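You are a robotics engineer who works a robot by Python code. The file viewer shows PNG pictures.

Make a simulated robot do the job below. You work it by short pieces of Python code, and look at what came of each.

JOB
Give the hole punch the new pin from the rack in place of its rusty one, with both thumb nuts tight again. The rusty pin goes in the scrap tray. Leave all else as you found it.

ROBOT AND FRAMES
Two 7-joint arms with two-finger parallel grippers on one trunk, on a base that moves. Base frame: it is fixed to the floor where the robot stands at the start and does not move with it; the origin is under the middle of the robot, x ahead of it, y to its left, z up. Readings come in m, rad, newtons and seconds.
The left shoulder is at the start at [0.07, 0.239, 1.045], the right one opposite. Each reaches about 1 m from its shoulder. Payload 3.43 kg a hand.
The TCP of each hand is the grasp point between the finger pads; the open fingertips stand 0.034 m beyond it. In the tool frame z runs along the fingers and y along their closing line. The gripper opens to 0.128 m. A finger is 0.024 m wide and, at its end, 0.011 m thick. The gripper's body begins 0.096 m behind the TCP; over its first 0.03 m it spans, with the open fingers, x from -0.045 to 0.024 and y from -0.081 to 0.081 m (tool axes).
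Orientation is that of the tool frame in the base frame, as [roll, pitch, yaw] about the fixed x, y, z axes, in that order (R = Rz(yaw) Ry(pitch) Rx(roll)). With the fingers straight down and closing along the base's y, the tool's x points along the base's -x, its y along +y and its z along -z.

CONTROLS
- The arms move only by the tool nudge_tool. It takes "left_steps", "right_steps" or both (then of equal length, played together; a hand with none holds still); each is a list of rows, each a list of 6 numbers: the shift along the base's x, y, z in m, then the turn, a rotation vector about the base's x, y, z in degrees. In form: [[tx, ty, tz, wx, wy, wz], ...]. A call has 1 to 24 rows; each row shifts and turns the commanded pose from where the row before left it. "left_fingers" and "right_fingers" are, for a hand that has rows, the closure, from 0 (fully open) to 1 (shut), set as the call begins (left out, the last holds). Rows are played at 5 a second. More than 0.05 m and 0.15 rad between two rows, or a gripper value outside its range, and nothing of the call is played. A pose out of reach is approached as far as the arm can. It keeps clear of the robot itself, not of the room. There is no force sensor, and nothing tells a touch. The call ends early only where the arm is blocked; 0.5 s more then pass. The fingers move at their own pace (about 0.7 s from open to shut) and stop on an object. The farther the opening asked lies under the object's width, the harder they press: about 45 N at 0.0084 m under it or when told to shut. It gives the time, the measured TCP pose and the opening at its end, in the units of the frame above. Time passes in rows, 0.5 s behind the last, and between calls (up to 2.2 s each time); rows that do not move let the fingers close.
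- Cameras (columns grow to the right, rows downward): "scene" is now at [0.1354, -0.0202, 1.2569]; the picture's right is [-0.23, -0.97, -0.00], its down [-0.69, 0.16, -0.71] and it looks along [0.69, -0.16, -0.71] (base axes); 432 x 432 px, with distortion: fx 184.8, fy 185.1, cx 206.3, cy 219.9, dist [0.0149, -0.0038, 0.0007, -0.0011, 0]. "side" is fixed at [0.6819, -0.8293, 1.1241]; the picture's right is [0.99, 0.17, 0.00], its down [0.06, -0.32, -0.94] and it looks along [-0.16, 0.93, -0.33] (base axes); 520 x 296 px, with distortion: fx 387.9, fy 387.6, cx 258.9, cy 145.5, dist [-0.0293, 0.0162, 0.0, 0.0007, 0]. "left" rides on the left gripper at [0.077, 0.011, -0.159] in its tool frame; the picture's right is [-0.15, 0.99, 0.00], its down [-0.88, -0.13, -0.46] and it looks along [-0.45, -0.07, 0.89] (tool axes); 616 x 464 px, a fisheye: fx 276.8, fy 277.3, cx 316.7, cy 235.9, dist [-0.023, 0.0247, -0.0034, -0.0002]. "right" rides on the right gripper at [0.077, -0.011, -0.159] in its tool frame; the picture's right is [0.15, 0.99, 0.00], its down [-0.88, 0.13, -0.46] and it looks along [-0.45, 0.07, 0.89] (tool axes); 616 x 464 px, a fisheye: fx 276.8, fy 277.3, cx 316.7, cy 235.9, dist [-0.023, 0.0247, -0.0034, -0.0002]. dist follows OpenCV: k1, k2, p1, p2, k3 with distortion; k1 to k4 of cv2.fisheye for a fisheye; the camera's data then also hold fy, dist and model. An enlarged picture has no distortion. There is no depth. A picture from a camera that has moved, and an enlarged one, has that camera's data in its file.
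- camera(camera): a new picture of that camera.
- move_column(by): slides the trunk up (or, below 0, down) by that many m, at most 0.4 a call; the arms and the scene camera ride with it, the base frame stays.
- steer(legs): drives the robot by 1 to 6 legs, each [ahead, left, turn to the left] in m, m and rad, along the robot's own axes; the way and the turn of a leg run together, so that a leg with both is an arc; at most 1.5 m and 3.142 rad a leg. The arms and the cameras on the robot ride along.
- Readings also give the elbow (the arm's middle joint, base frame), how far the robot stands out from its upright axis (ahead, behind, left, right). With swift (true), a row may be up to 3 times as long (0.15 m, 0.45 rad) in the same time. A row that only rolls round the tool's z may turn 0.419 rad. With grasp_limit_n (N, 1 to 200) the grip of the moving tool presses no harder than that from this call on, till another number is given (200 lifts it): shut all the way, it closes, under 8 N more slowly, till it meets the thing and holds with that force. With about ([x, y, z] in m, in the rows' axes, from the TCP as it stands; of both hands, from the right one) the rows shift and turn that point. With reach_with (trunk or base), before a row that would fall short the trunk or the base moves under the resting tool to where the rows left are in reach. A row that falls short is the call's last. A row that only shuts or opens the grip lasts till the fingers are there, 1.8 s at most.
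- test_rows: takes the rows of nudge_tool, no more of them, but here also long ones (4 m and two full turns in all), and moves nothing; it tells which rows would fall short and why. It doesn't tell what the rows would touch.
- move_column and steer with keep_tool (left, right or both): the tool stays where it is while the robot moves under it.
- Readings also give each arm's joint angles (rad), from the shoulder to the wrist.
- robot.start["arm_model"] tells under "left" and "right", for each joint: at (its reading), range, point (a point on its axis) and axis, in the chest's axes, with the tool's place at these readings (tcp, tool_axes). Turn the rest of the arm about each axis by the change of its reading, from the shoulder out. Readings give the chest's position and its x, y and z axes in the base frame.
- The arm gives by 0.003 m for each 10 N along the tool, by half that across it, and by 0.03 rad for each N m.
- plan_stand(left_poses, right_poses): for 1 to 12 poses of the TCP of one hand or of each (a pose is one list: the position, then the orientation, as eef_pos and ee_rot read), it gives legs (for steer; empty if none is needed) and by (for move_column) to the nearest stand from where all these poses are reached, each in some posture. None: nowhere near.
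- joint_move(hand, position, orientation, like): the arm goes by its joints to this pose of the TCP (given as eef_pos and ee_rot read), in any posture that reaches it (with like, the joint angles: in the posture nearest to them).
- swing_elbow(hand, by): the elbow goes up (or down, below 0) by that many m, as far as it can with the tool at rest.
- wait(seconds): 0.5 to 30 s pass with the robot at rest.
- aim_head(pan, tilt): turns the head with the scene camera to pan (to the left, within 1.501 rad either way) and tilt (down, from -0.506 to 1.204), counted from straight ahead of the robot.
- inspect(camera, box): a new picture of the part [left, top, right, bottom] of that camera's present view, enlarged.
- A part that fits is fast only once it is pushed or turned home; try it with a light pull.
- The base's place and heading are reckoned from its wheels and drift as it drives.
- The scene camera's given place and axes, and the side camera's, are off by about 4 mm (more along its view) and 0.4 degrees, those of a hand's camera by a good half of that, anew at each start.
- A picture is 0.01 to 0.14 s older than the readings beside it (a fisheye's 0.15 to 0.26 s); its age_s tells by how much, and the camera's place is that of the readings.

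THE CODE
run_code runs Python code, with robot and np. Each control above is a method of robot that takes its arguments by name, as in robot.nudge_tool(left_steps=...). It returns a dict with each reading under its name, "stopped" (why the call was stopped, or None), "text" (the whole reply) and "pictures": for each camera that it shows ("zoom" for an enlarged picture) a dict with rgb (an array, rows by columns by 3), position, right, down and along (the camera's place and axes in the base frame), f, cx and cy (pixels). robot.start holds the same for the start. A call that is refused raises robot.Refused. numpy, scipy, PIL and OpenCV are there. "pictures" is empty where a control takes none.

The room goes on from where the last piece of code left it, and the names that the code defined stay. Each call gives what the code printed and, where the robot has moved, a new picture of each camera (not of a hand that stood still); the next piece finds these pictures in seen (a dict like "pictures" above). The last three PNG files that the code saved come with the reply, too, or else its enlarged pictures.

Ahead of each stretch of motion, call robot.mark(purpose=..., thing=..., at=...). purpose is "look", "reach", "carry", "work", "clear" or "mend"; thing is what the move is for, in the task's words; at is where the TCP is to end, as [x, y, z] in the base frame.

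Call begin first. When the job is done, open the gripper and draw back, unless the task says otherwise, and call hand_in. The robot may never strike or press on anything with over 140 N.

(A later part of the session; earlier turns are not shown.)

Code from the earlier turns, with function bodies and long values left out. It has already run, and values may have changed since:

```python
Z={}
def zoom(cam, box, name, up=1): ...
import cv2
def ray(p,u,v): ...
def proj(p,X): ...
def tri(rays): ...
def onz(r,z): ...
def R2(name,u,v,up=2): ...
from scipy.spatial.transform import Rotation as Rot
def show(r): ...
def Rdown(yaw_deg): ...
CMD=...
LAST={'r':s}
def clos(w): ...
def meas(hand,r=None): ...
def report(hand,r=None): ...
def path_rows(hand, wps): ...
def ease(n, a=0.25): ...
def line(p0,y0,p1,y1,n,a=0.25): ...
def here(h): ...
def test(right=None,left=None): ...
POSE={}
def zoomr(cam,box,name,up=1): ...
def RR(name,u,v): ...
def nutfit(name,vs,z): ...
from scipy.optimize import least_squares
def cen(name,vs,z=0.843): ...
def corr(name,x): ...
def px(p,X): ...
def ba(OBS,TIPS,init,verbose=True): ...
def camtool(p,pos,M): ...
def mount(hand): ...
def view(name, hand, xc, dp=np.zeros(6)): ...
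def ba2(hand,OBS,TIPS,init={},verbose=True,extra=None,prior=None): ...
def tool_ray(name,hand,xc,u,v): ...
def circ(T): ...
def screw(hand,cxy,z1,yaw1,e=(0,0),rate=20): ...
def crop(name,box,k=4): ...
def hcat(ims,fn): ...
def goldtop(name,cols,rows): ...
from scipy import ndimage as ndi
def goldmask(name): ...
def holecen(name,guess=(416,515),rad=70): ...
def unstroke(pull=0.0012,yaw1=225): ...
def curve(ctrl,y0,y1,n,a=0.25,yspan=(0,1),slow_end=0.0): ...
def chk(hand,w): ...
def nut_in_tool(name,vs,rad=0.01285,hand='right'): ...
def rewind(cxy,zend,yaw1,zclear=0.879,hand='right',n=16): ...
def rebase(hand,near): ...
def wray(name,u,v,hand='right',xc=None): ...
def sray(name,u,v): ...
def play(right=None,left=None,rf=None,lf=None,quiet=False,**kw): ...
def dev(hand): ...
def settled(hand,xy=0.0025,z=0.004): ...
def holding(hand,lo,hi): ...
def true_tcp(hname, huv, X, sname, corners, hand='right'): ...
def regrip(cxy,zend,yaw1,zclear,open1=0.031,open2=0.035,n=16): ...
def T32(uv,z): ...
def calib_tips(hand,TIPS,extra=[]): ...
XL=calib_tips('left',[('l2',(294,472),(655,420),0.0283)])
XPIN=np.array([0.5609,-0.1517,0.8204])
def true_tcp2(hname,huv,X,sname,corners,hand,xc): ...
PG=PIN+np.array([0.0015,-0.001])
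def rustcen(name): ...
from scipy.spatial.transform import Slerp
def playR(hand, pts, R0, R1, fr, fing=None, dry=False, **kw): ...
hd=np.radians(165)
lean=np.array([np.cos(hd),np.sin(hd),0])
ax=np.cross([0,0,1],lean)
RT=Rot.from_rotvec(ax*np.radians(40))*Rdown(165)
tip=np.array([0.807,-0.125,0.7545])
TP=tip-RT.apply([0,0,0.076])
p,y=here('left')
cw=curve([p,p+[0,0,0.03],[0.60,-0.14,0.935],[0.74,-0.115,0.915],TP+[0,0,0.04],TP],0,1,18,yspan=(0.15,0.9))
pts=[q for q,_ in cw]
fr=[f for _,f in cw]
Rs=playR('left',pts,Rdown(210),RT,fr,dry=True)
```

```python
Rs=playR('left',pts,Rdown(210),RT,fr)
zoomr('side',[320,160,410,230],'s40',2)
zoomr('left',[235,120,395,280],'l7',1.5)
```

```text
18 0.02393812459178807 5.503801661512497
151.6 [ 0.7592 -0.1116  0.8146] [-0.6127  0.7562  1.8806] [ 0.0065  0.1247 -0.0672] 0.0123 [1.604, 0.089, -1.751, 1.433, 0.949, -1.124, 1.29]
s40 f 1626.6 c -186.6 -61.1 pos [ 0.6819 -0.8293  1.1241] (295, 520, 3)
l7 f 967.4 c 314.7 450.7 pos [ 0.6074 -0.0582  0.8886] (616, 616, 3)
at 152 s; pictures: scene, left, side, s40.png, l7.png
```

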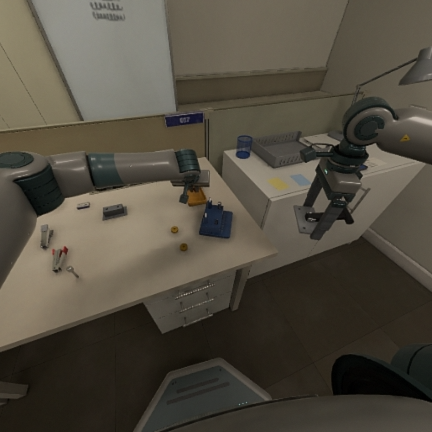

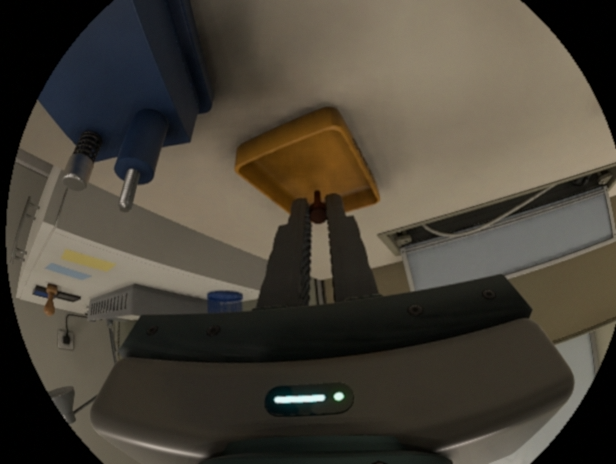

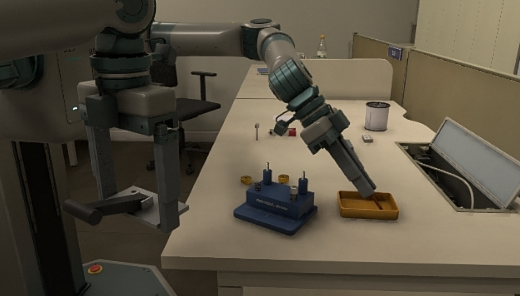

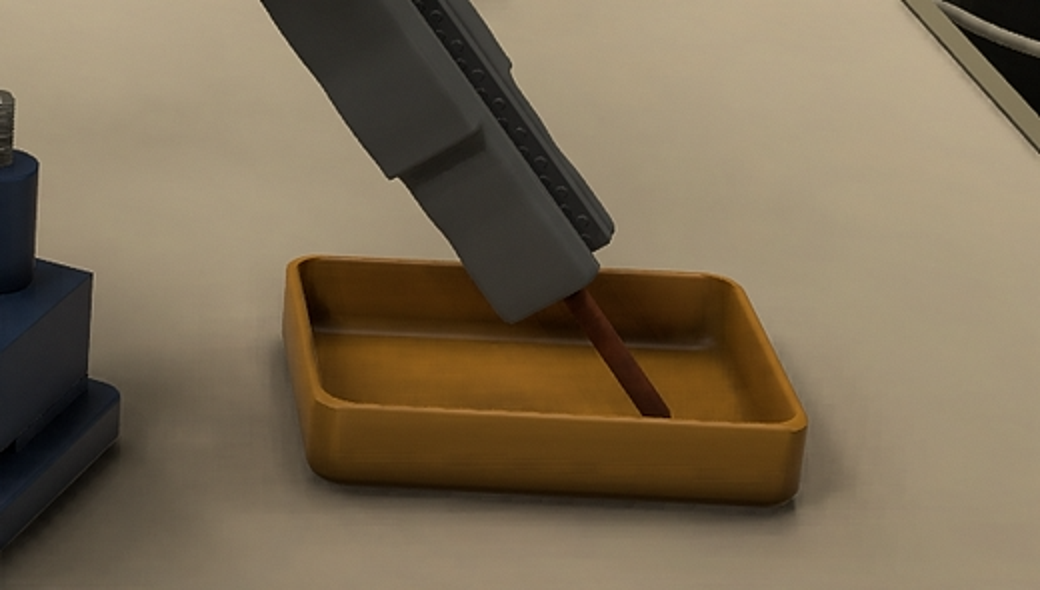

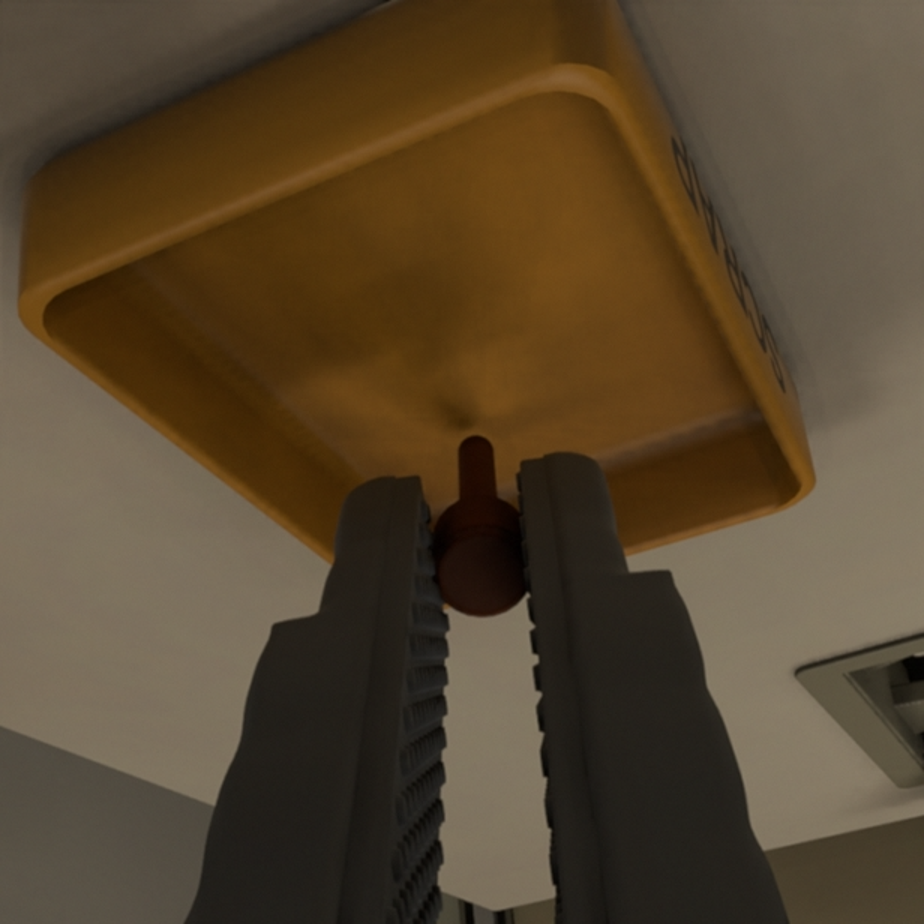

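```python
p=CMD['left']['p'].copy()
playR('left',[p+[0,0,-0.002],p+[0,0,-0.0035]],RT,RT,[1,1])
robot.mark(purpose='clear',thing='rusty pin',at=list(p+[0,0,0.05]))
p=CMD['left']['p'].copy()
playR('left',[p,p],RT,RT,[1,1],fing=clos(0.036))
zoomr('left',[235,120,395,280],'l8',1.5)
NP=np.array([0.4835,0.2885])
robot.mark(purpose='reach',thing='new pin',at=[*NP,0.823])
cw=curve([p,p+[-0.015,0.005,0.05],[0.70,-0.03,0.90],[0.51,0.25,0.90],[*NP,0.885],[*NP,0.858]],0,1,20,yspan=(0.1,0.8))
pts=[q for q,_ in cw]; fr=[f for _,f in cw]
Rs=playR('left',pts,RT,Rdown(210),fr,dry=True)
print(np.array([q+R.apply([0.077,0.011,-0.159]) for q,R in zip(pts,Rs[1:])])[:8])
Rs=playR('left',pts,RT,Rdown(210),fr); CMD['left']['yaw']=210
zoomr('left',[265,150,365,250],'l9',1.5)
zoomr('side',[235,100,285,145],'s41',2)
```

```text
2 0.0020000000000000018 0.0
152.4 [ 0.7584 -0.1118  0.8128] [-1.4127  0.5562  3.5806] [ 0.0248 -0.1768  0.0133] 0.0123 [1.599, 0.087, -1.752, 1.435, 0.935, -1.122, 1.299]
2 0.0 0.0
153.1 [ 0.7583 -0.1125  0.8106] [-1.5127 -0.1438  1.3806] [ 0.1591  0.321  -0.1016] 0.0367 [1.597, 0.086, -1.751, 1.429, 0.946, -1.124, 1.29]
l8 f 967.4 c 314.7 450.7 pos [ 0.6061 -0.0601  0.8853] (616, 616, 3)
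20 0.03895362841341316 5.291556251383771
every row is in reach
[[ 0.6047 -0.0591  0.8886]
 [ 0.6003 -0.0564  0.9014]
 [ 0.5938 -0.0546  0.9226]
 [ 0.5849 -0.048   0.9464]
 [ 0.5742 -0.0349  0.9686]
 [ 0.5615 -0.0166  0.9856]
 [ 0.5474  0.0042  0.999 ]
 [ 0.533   0.0267  1.0106]]
20 0.03895362841341316 5.291556251383771
158.1 [0.4805 0.2897 0.8604] [-3.   1.2  2.4] [ 0.1711  0.2305 -0.2298] 0.0367 [1.738, 1.019, -1.607, 2.196, 1.702, -1.607, 1.698]
l9 f 1625.1 c 318.5 529.9 pos [0.4103 0.2601 1.0205] (616, 616, 3)
s41 f 2541.0 c 252.8 298.5 pos [ 0.6819 -0.8293  1.1241] (295, 520, 3)
at 158 s; pictures: scene, left, side, l8.png, l9.png, s41.png
```

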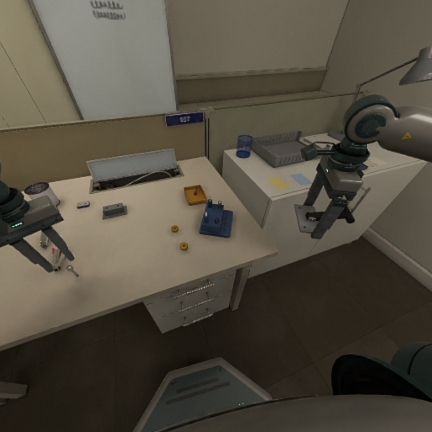

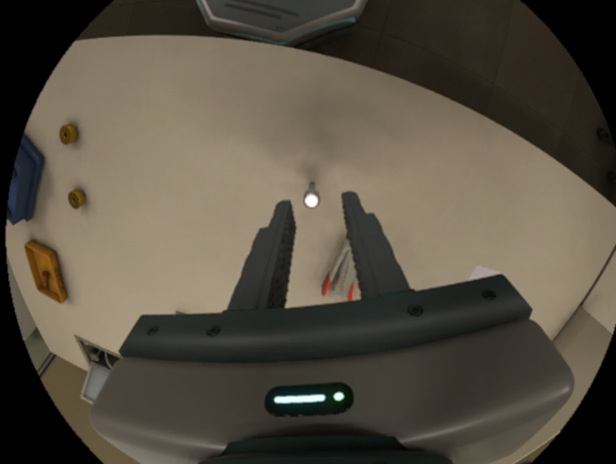

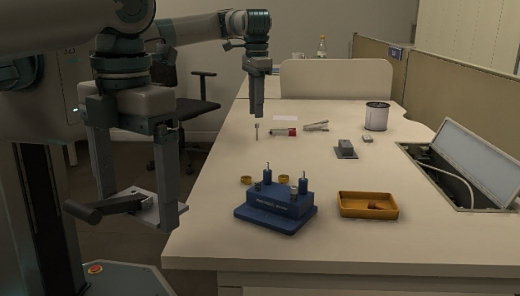

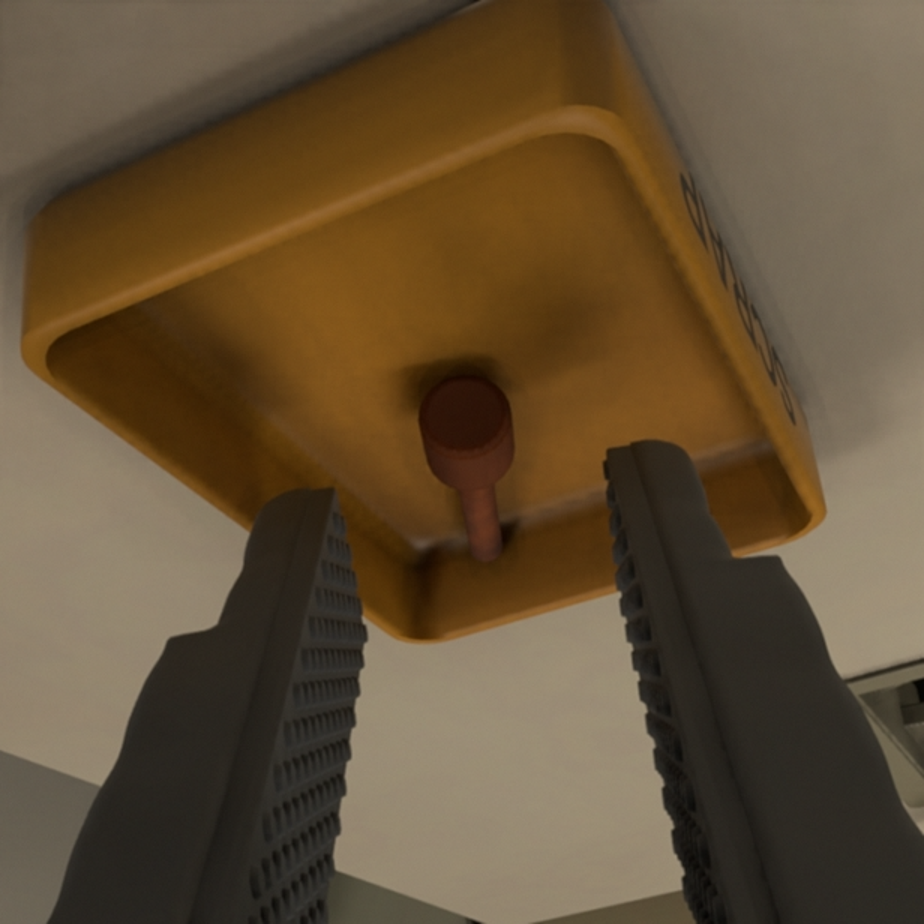

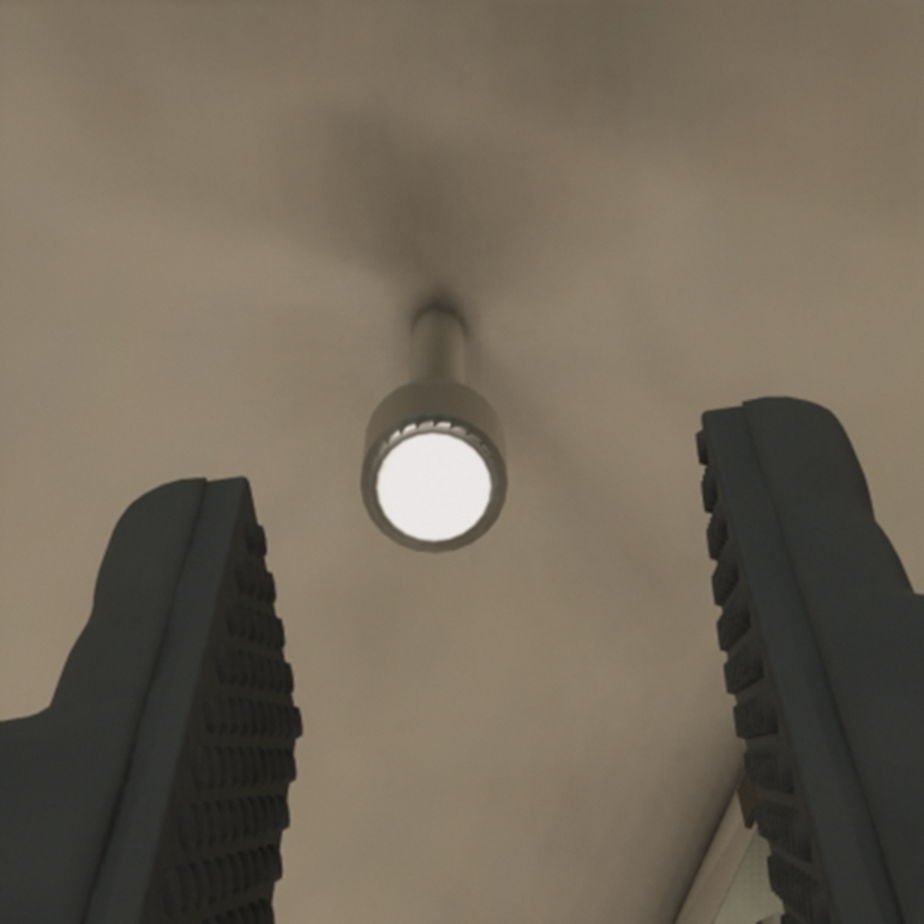

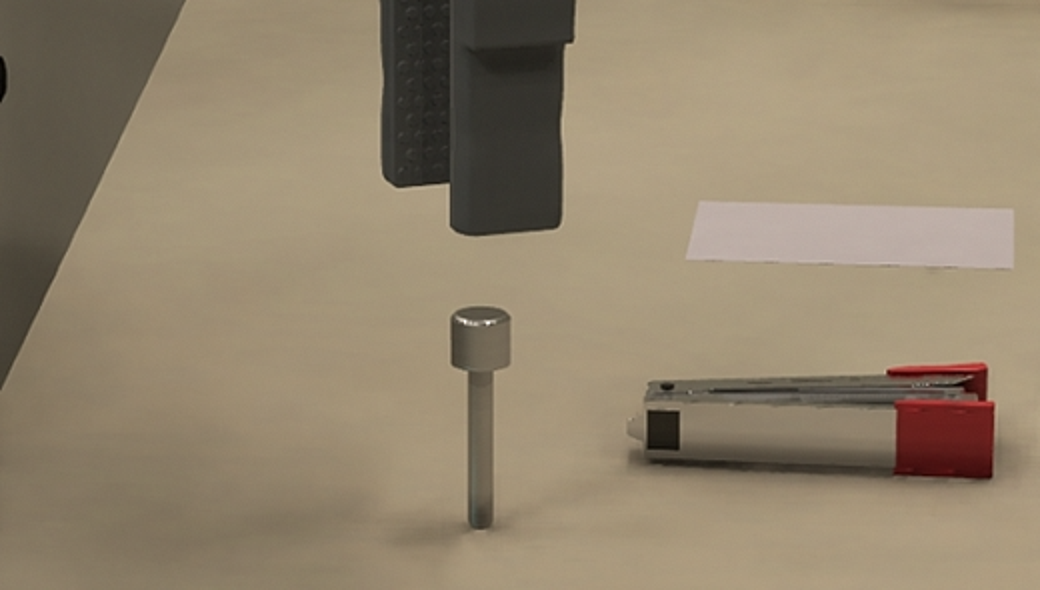

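```python
XL=calib_tips('left',[('l2',(294,472),(655,420),0.0283),('l9',(247,478),(703,413),0.0363),('l6',(388,458),(560,433),0.0124)])
def rel_solve(hname,huv,sname,suv,corners,hand,xc):
    # unknown: thing X and hand shift t; returns thing in tool frame
    o,d=wray(hname,*huv,hand=hand,xc=xc); p0=POSE[hname][2]; M=Rdown(POSE[hname][3]).as_matrix()
    def f(x):
        X,t=x[:3],x[3:]
        res=list(np.cross(X-(o+t),d)); so,sd=sray(sname,*suv); res+=list(np.cross(X-so,sd))
        for uv,q in corners:
            so,sd=sray(sname,*uv); res+=list(np.cross(p0+t+M@np.array(q)-so,sd))
        res+=list(t*0.05)
        return np.array(res)*1000
    so=least_squares(f,np.r_[p0-[0,0,0.05],0,0,0],x_scale=0.001); X,t=so.x[:3],so.x[3:]
    return X,t*1000,M.T@(X-p0-t)*1000,np.round(np.abs(so.fun).max(),2)
print(rel_solve('l9',(434,486),'s41',(481,315),[((398,188),(0.0118,0.0192,0.034))],'left',XL))
print(rel_solve('l4',(481,612),'s37',(433,321),[((334,346),(0.0118,0.0152,0.034))],'left',XL))
print(rel_solve('l2',(477,484),'s36',(433,321),[((324,147),(0.0118,0.0152,0.034))],'left',XL))
for z in (0.058,0.060,0.062): print(onz(tool_ray('l9','left',XL,434,486),z)*1000, onz(tool_ray('l9','left',XL,438,330),z+0.051)*1000)
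```

```text
[-1.2352 -0.5581 -0.5324] [ 0.0215 -0.0443  0.0494] [-0.5 -0.2 -0.2  0.1 -0.2  0.2  0.  -0.4  0.  -0.  -0.1  0.   0.2  0.1
  0.  -0.  -0.2  0.3]
(array([0.4835, 0.2838, 0.7998]), array([-2.8049,  0.1022,  0.9195]), array([ 0.0136, -5.5816, 59.1211]), np.float64(0.14))
(array([ 0.5614, -0.1554,  0.8214]), array([-1.2092, -1.4899,  1.6439]), array([ 0.6337, -1.0508, 24.6294]), np.float64(0.19))
(array([ 0.5611, -0.1529,  0.8204]), array([-1.6673, -0.2865,  0.5201]), array([-0.9558, -1.6336, 60.1392]), np.float64(0.08))
[ 0.2579 -5.5383 58.    ] [  0.351   -5.9017 109.    ]
[-0.4543 -5.6831 60.    ] [ -0.2252  -6.0216 111.    ]
[-1.1665 -5.8279 62.    ] [ -0.8013  -6.1416 113.    ]
at 158 s; pictures: none, as the robot has not moved
```

```python
p,y=here('left'); M=Rdown(y).as_matrix()
NG=p+M@np.array([0,-0.0058,0.0352]); print(NG)
w=curve([p,[*NG[:2],p[2]-0.008],NG],y,y,7); chk('left',w)
r=play(left=w)
zoomr('left',[265,150,365,250],'l10',1.5)
zoomr('side',[235,100,285,145],'s42',2)
def whitecen(name,th=200):
    im=Z[name]['rgb'].astype(float).min(2); m=im>th
    lab,n=ndi.label(m); i=np.argmax(ndi.sum(m,lab,range(1,n+1)))+1; ys,xs=np.nonzero(lab==i); up=Z[name]['up']
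    return (xs.mean()+0.5)*up-0.5,(ys.mean()+0.5)*up-0.5,len(xs)
c=whitecen('l10',170); print(c,onz(tool_ray('l10','left',XL,*c[:2]),0.024)*1000)
```

```text
[0.4864 0.2835 0.8228]
7 max step 0.0073 max turn 0.0
t=159.9 left p=[0.4859 0.2828 0.8242] cmd=[0.4864 0.2835 0.8228] yaw=210.0 dp(mm)=[-0.5 -0.7  1.4] dr(deg)=[ 0.14  0.28 -0.23] open=0.0367 q=[1.67, 1.002, -1.634, 2.194, 1.625, -1.559, 1.71] stopped=None
l10 f 1625.1 c 318.5 529.9 pos [0.416  0.2523 0.9861] (616, 616, 3)
s42 f 2541.0 c 252.8 298.5 pos [ 0.6819 -0.8293  1.1241] (295, 520, 3)
(np.float64(521.3442228335626), np.float64(604.9032717626253), 5089) [ 1.251   2.3562 24.    ]
at 160 s; pictures: scene, left, side, l10.png, s42.png
```

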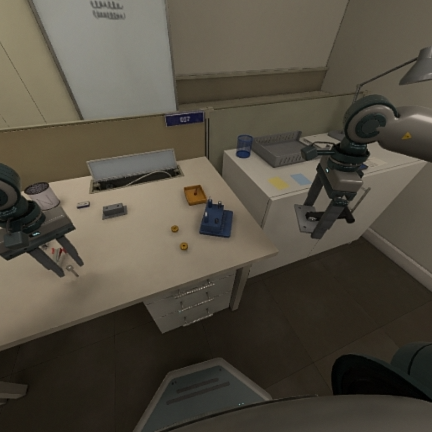

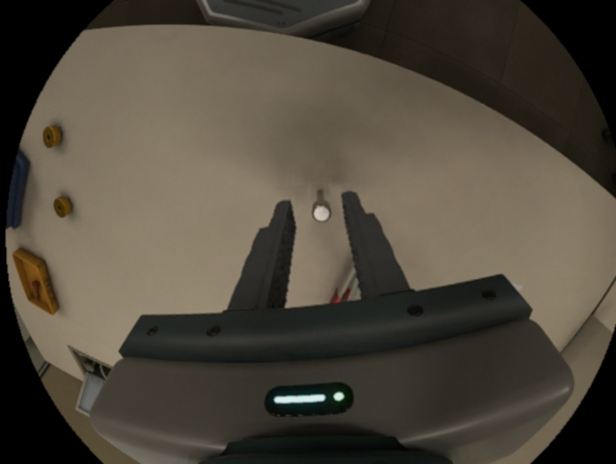

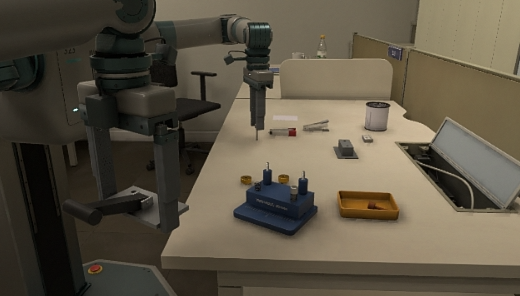

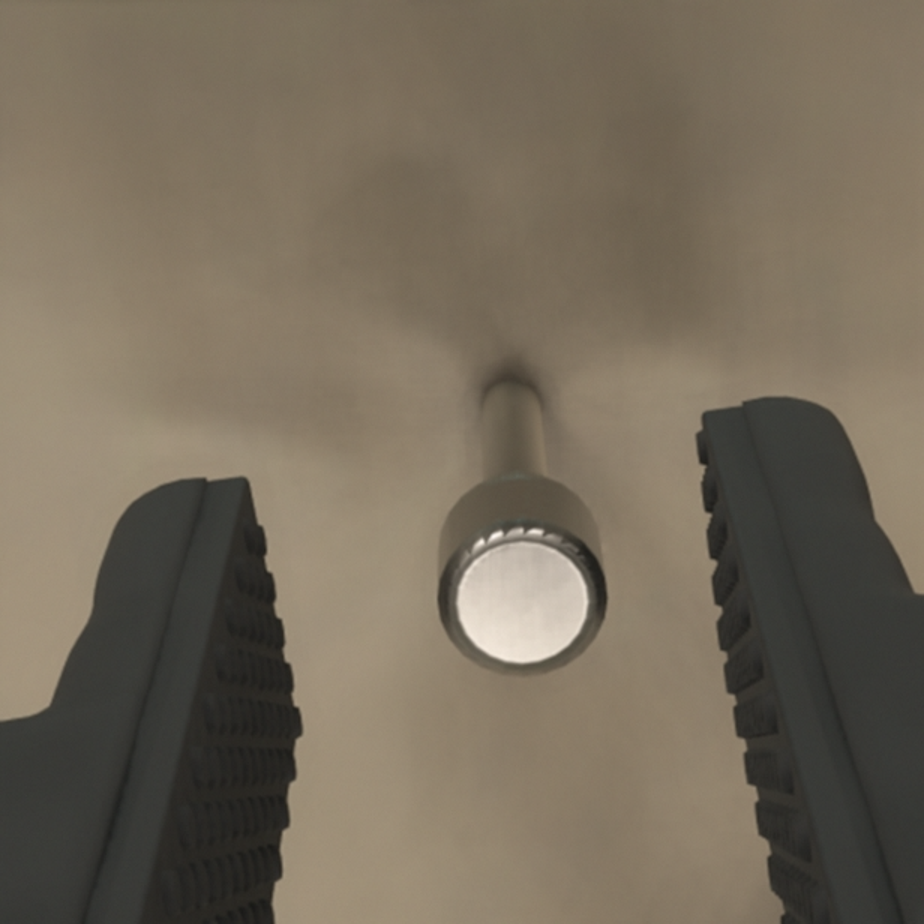

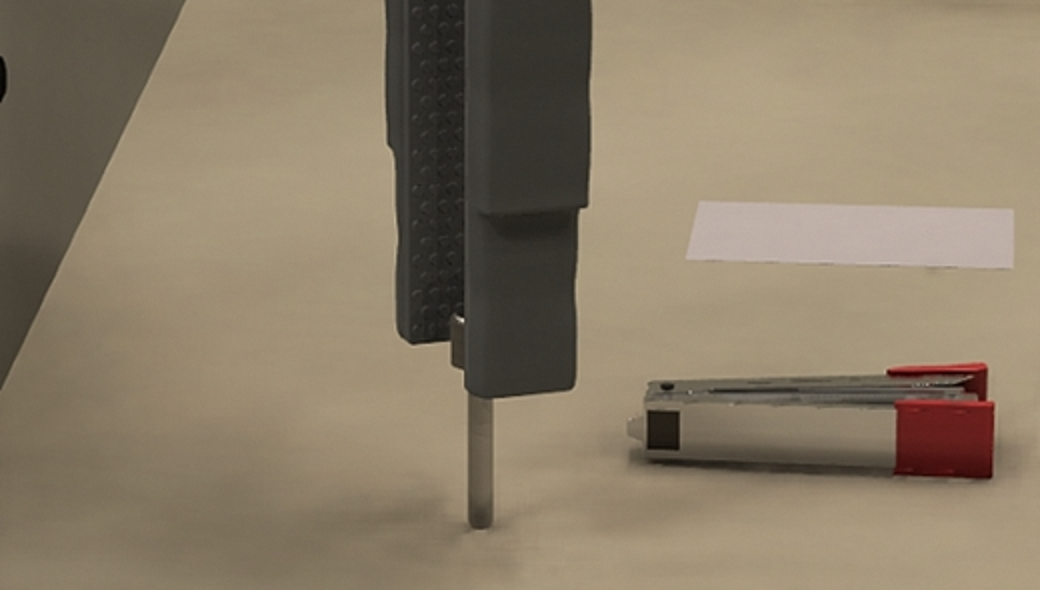

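```python
p,y=here('left'); NG=p+M@np.array([0.0006,0.0022,0.0004])
r=play(left=line(p,y,NG,y,2)+[(NG,y)])
zoomr('left',[265,150,365,250],'l11',1.5)
c=whitecen('l11',170); e=onz(tool_ray('l11','left',XL,*c[:2]),0.024)*1000; print(c,e)
if abs(e[1])<1.5:
    r=play(left=[here('left')],lf=1.0); holding('left',0.009,0.016)
    zoomr('left',[265,150,365,250],'l12',1.5)
    zoomr('side',[235,100,285,145],'s43',2)
```

```text
t=160.8 left p=[0.484  0.2839 0.8247] cmd=[0.4848 0.2851 0.8224] yaw=210.0 dp(mm)=[-0.8 -1.2  2.3] dr(deg)=[ 0.07  0.17 -0.23] open=0.0367 q=[1.669, 1.009, -1.634, 2.199, 1.623, -1.559, 1.71] stopped=None
l11 f 1625.1 c 318.5 529.9 pos [0.4127 0.256  0.9841] (616, 616, 3)
(np.float64(498.5540055799123), np.float64(634.4271622160223), 5018) [-1.057  0.151 24.   ]
t=161.3 left p=[0.4844 0.2866 0.8232] cmd=[0.4848 0.2851 0.8224] yaw=210.0 dp(mm)=[-0.4  1.5  0.8] dr(deg)=[ 0.14  0.28 -0.12] open=0.0125 q=[1.669, 1.009, -1.634, 2.197, 1.625, -1.56, 1.707] stopped=None
l12 f 1625.1 c 318.5 529.9 pos [0.4128 0.2549 0.9855] (616, 616, 3)
s43 f 2541.0 c 252.8 298.5 pos [ 0.6819 -0.8293  1.1241] (295, 520, 3)
at 161 s; pictures: scene, left, side, l11.png, l12.png, s43.png
```

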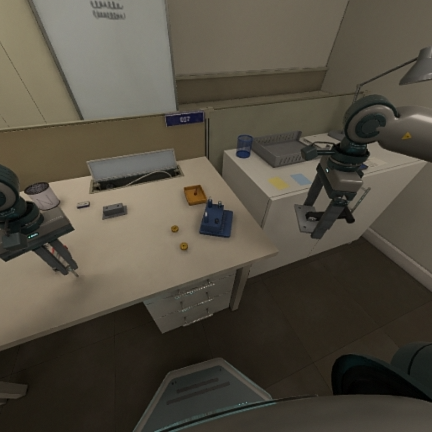

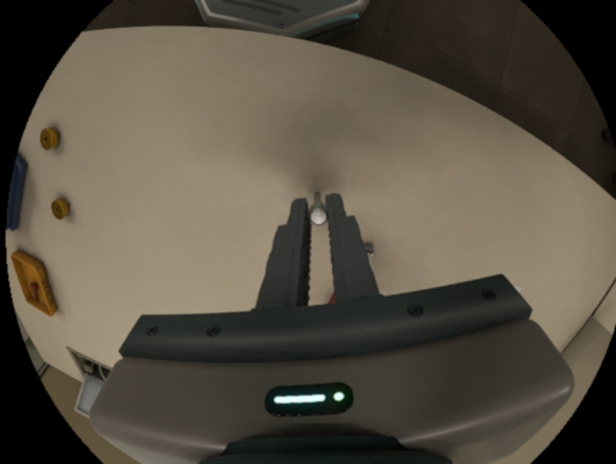

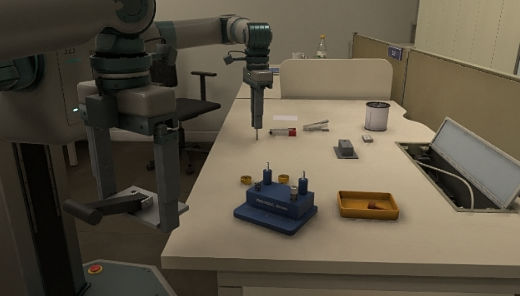

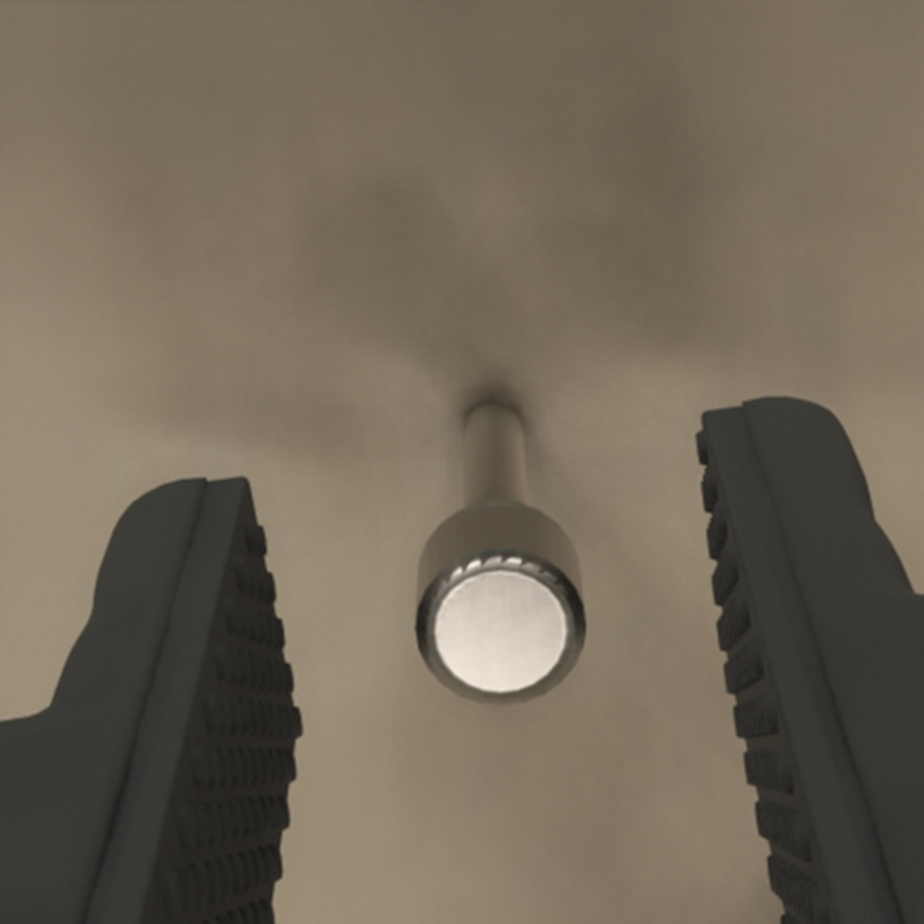

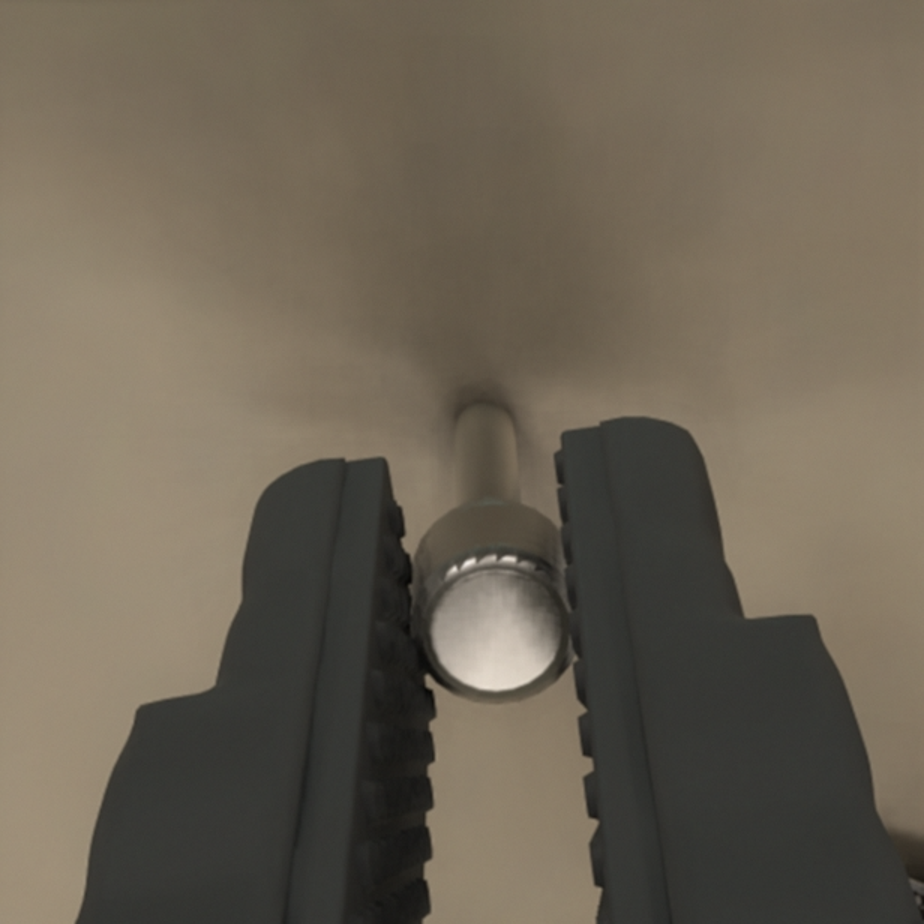

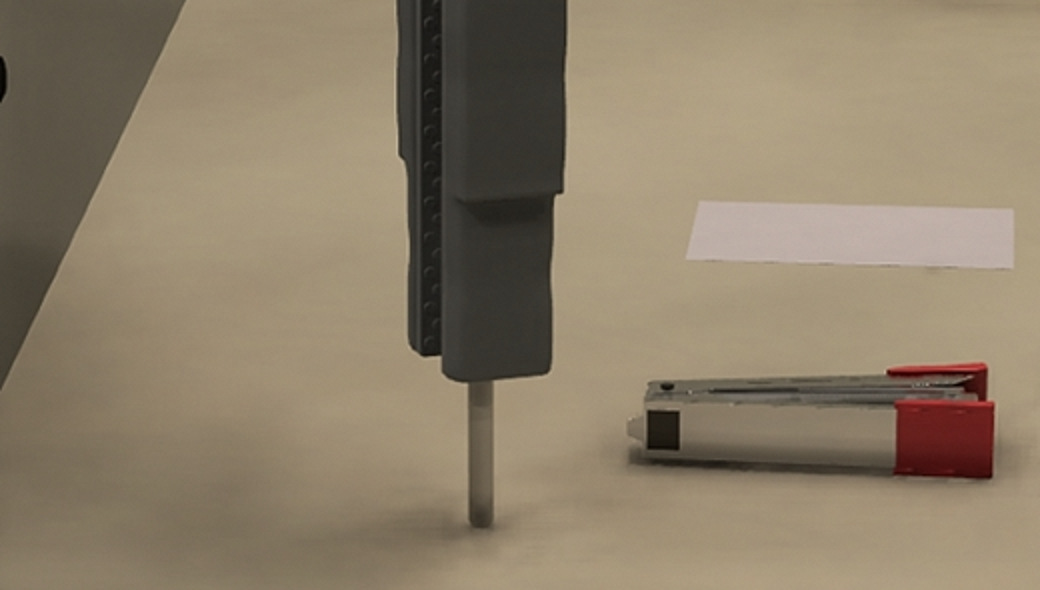

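```python
robot.mark(purpose='carry',thing='new pin',at=[*PG,0.8444])
p,y=here('left')
w=curve([p,p+[0,0,0.05],[0.495,0.22,0.925],[PG[0]-0.006,PG[1]+0.04,0.94],[*PG,0.925],[*PG,0.8914]],y,y,22); w+=[w[-1]]; chk('left',w)
r=play(left=w)
zoomr('left',[265,150,365,250],'l13',1.5)
zoomr('side',[235,150,295,200],'s44',2)
```

```text
23 max step 0.0343 max turn 0.0
t=166.3 left p=[ 0.5596 -0.1518  0.8928] cmd=[ 0.5626 -0.1527  0.8914] yaw=210.0 dp(mm)=[-3.   0.9  1.4] dr(deg)=[-0.09  0.22 -0.06] open=0.0125 q=[1.777, -0.059, -1.6, 1.403, 1.78, -1.56, 1.979] stopped=None
l13 f 1625.1 c 318.5 529.9 pos [ 0.4891 -0.1814  1.0545] (616, 616, 3)
s44 f 2286.6 c 224.0 -26.7 pos [ 0.6819 -0.8293  1.1241] (295, 520, 3)
at 166 s; pictures: scene, left, side, l13.png, s44.png
```

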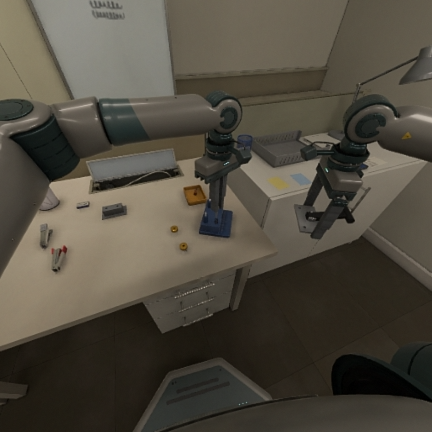

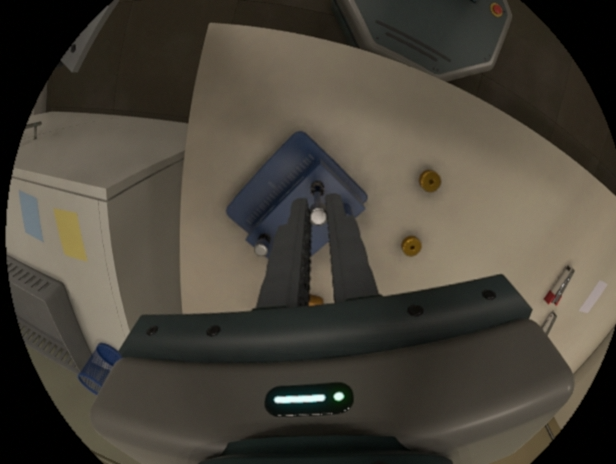

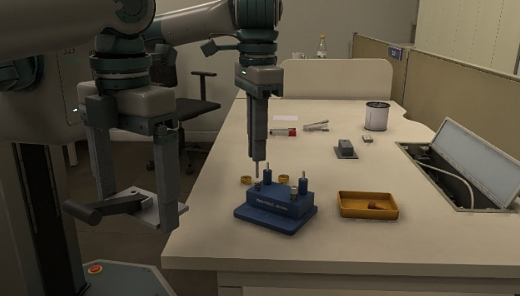

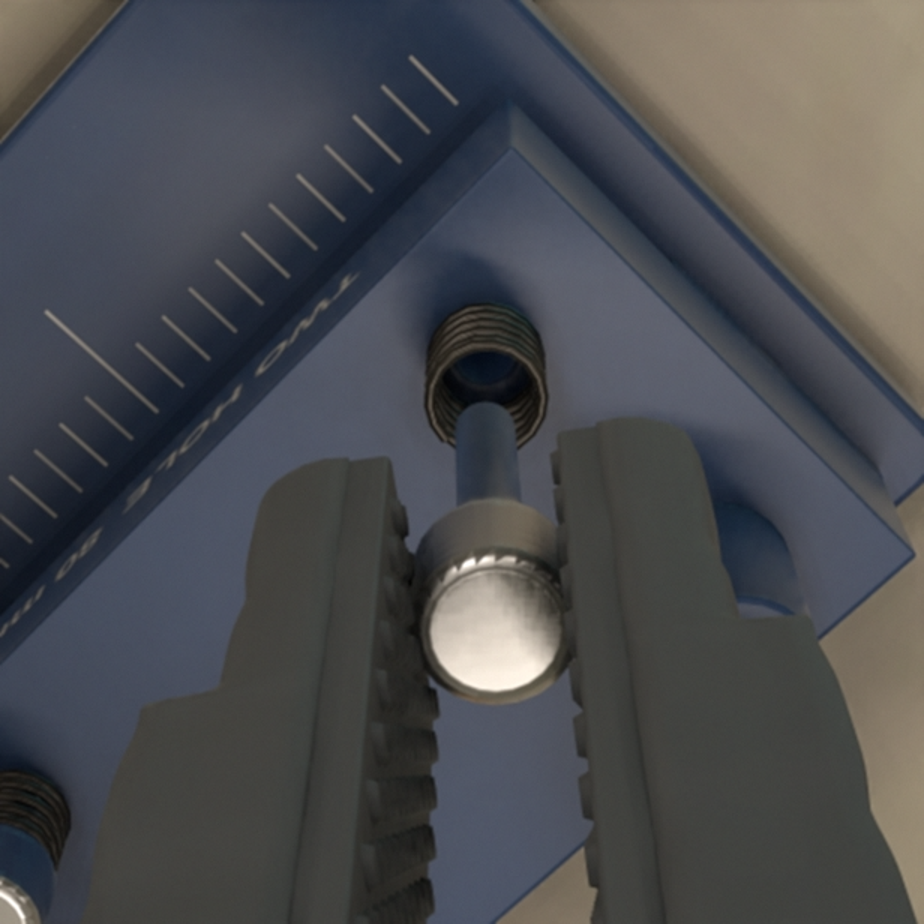

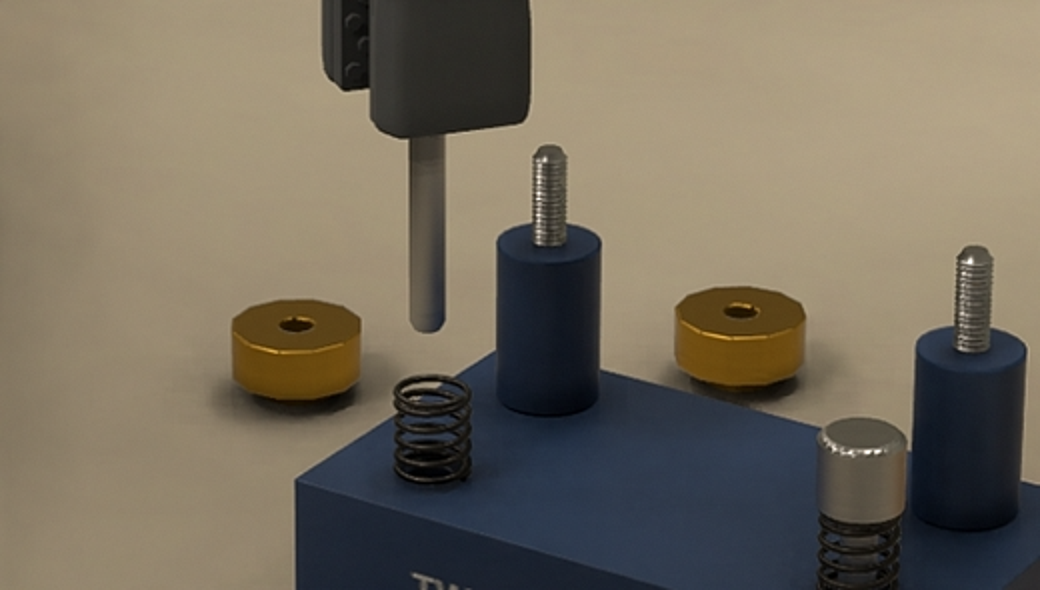

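```python
p,y=here('left'); Q=p+np.array([0.0007,0.0007,-0.023])
w=curve([p,[*Q[:2],p[2]-0.006],Q],y,y,6)+[(Q,y)]
r=play(left=w)
zoomr('left',[280,160,350,230],'l14',1.5)
zoomr('side',[243,170,283,200],'s45',2)
```

```text
t=167.9 left p=[ 0.5636 -0.1526  0.869 ] cmd=[ 0.5633 -0.152   0.8684] yaw=210.0 dp(mm)=[ 0.3 -0.6  0.6] dr(deg)=[ 0.01  0.27 -0.06] open=0.0125 q=[1.744, -0.059, -1.62, 1.412, 1.749, -1.538, 1.984] stopped=None
l14 f 2298.0 c 323.0 657.4 pos [ 0.4918 -0.1819  1.0302] (616, 616, 3)
s45 f 3804.5 c 219.7 -240.4 pos [ 0.6819 -0.8293  1.1241] (295, 520, 3)
at 168 s; pictures: scene, left, side, l14.png, s45.png
```

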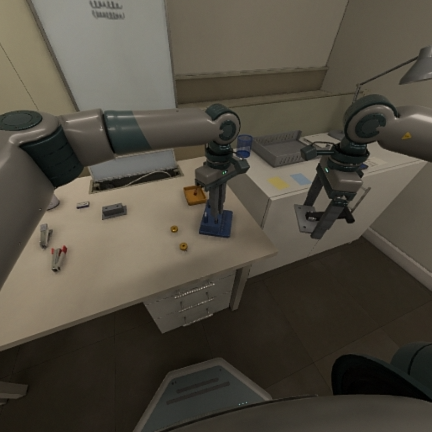

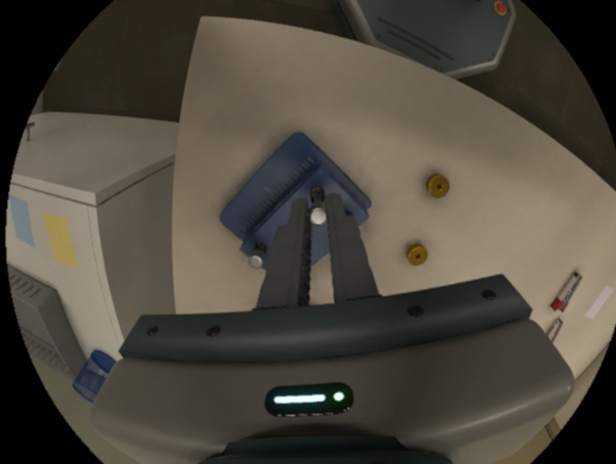

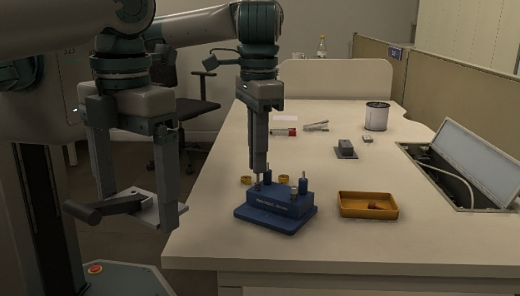

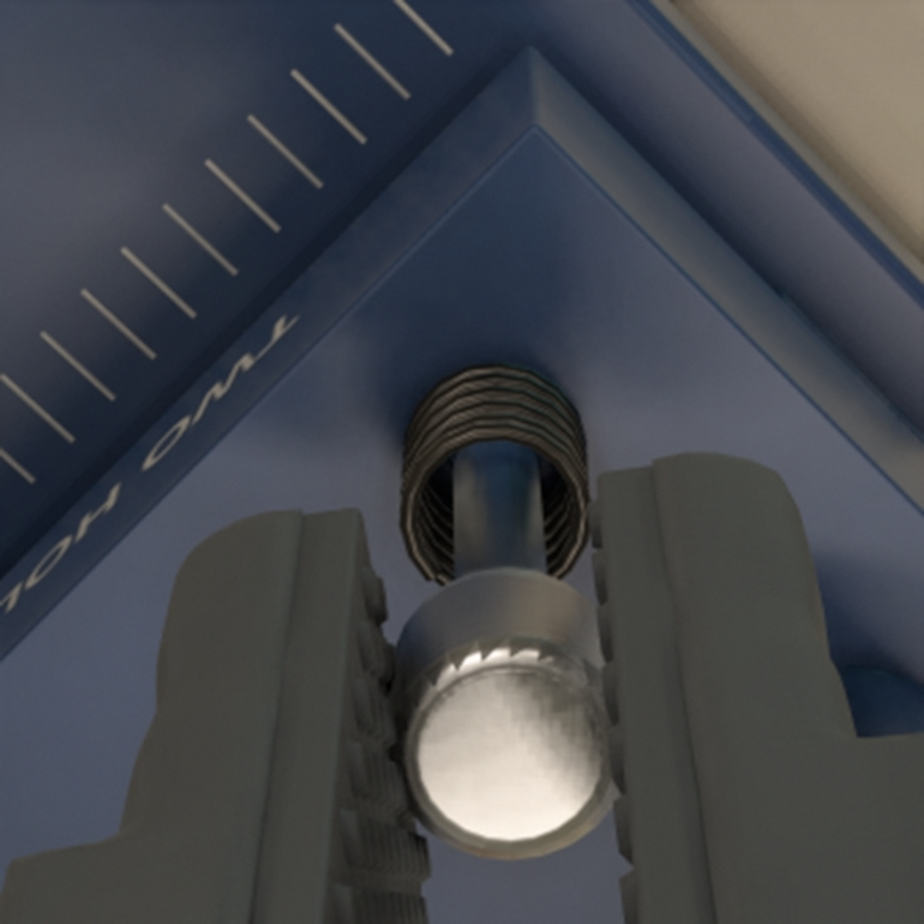

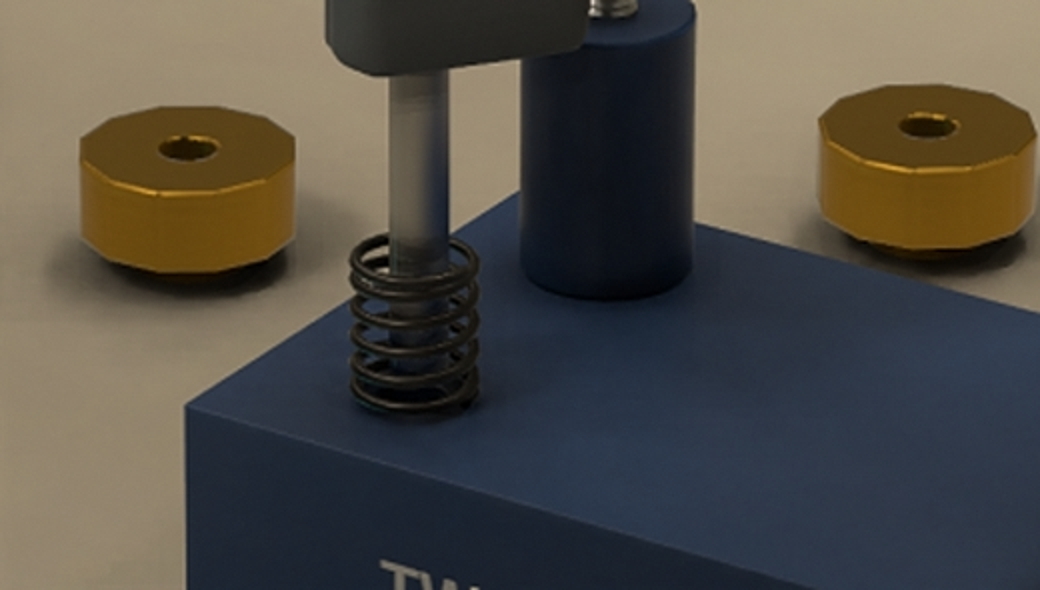

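```python
z0=meas('left')[0][2]
p,y=here('left'); Q=p+np.array([-0.0003,-0.0003,-0.009])
r=play(left=line(p,y,Q,y,4))
d=z0-meas('left')[0][2]; print(d)
if d>0.007:
    r=play(left=line(Q,y,[*Q[:2],0.8436],y,5))
zoomr('left',[280,160,350,230],'l15',1.5)
zoomr('side',[235,150,295,200],'s46',2)
```

```text
t=169.1 left p=[ 0.5614 -0.1534  0.8611] cmd=[ 0.563  -0.1523  0.8594] yaw=210.0 dp(mm)=[-1.6 -1.1  1.7] dr(deg)=[ 0.01  0.27 -0.06] open=0.0125 q=[1.73, -0.059, -1.627, 1.415, 1.738, -1.529, 1.988] stopped=None
0.007900000000000018
t=170.6 left p=[ 0.5609 -0.1528  0.8449] cmd=[ 0.563  -0.1523  0.8436] yaw=210.0 dp(mm)=[-2.1 -0.5  1.3] dr(deg)=[-0.03  0.12 -0.06] open=0.0125 q=[1.707, -0.059, -1.641, 1.424, 1.716, -1.511, 1.995] stopped=None
l15 f 2298.0 c 323.0 657.4 pos [ 0.4891 -0.1816  1.0048] (616, 616, 3)
s46 f 2286.6 c 224.0 -26.7 pos [ 0.6819 -0.8293  1.1241] (295, 520, 3)
at 171 s; pictures: scene, left, side, l15.png, s46.png
```

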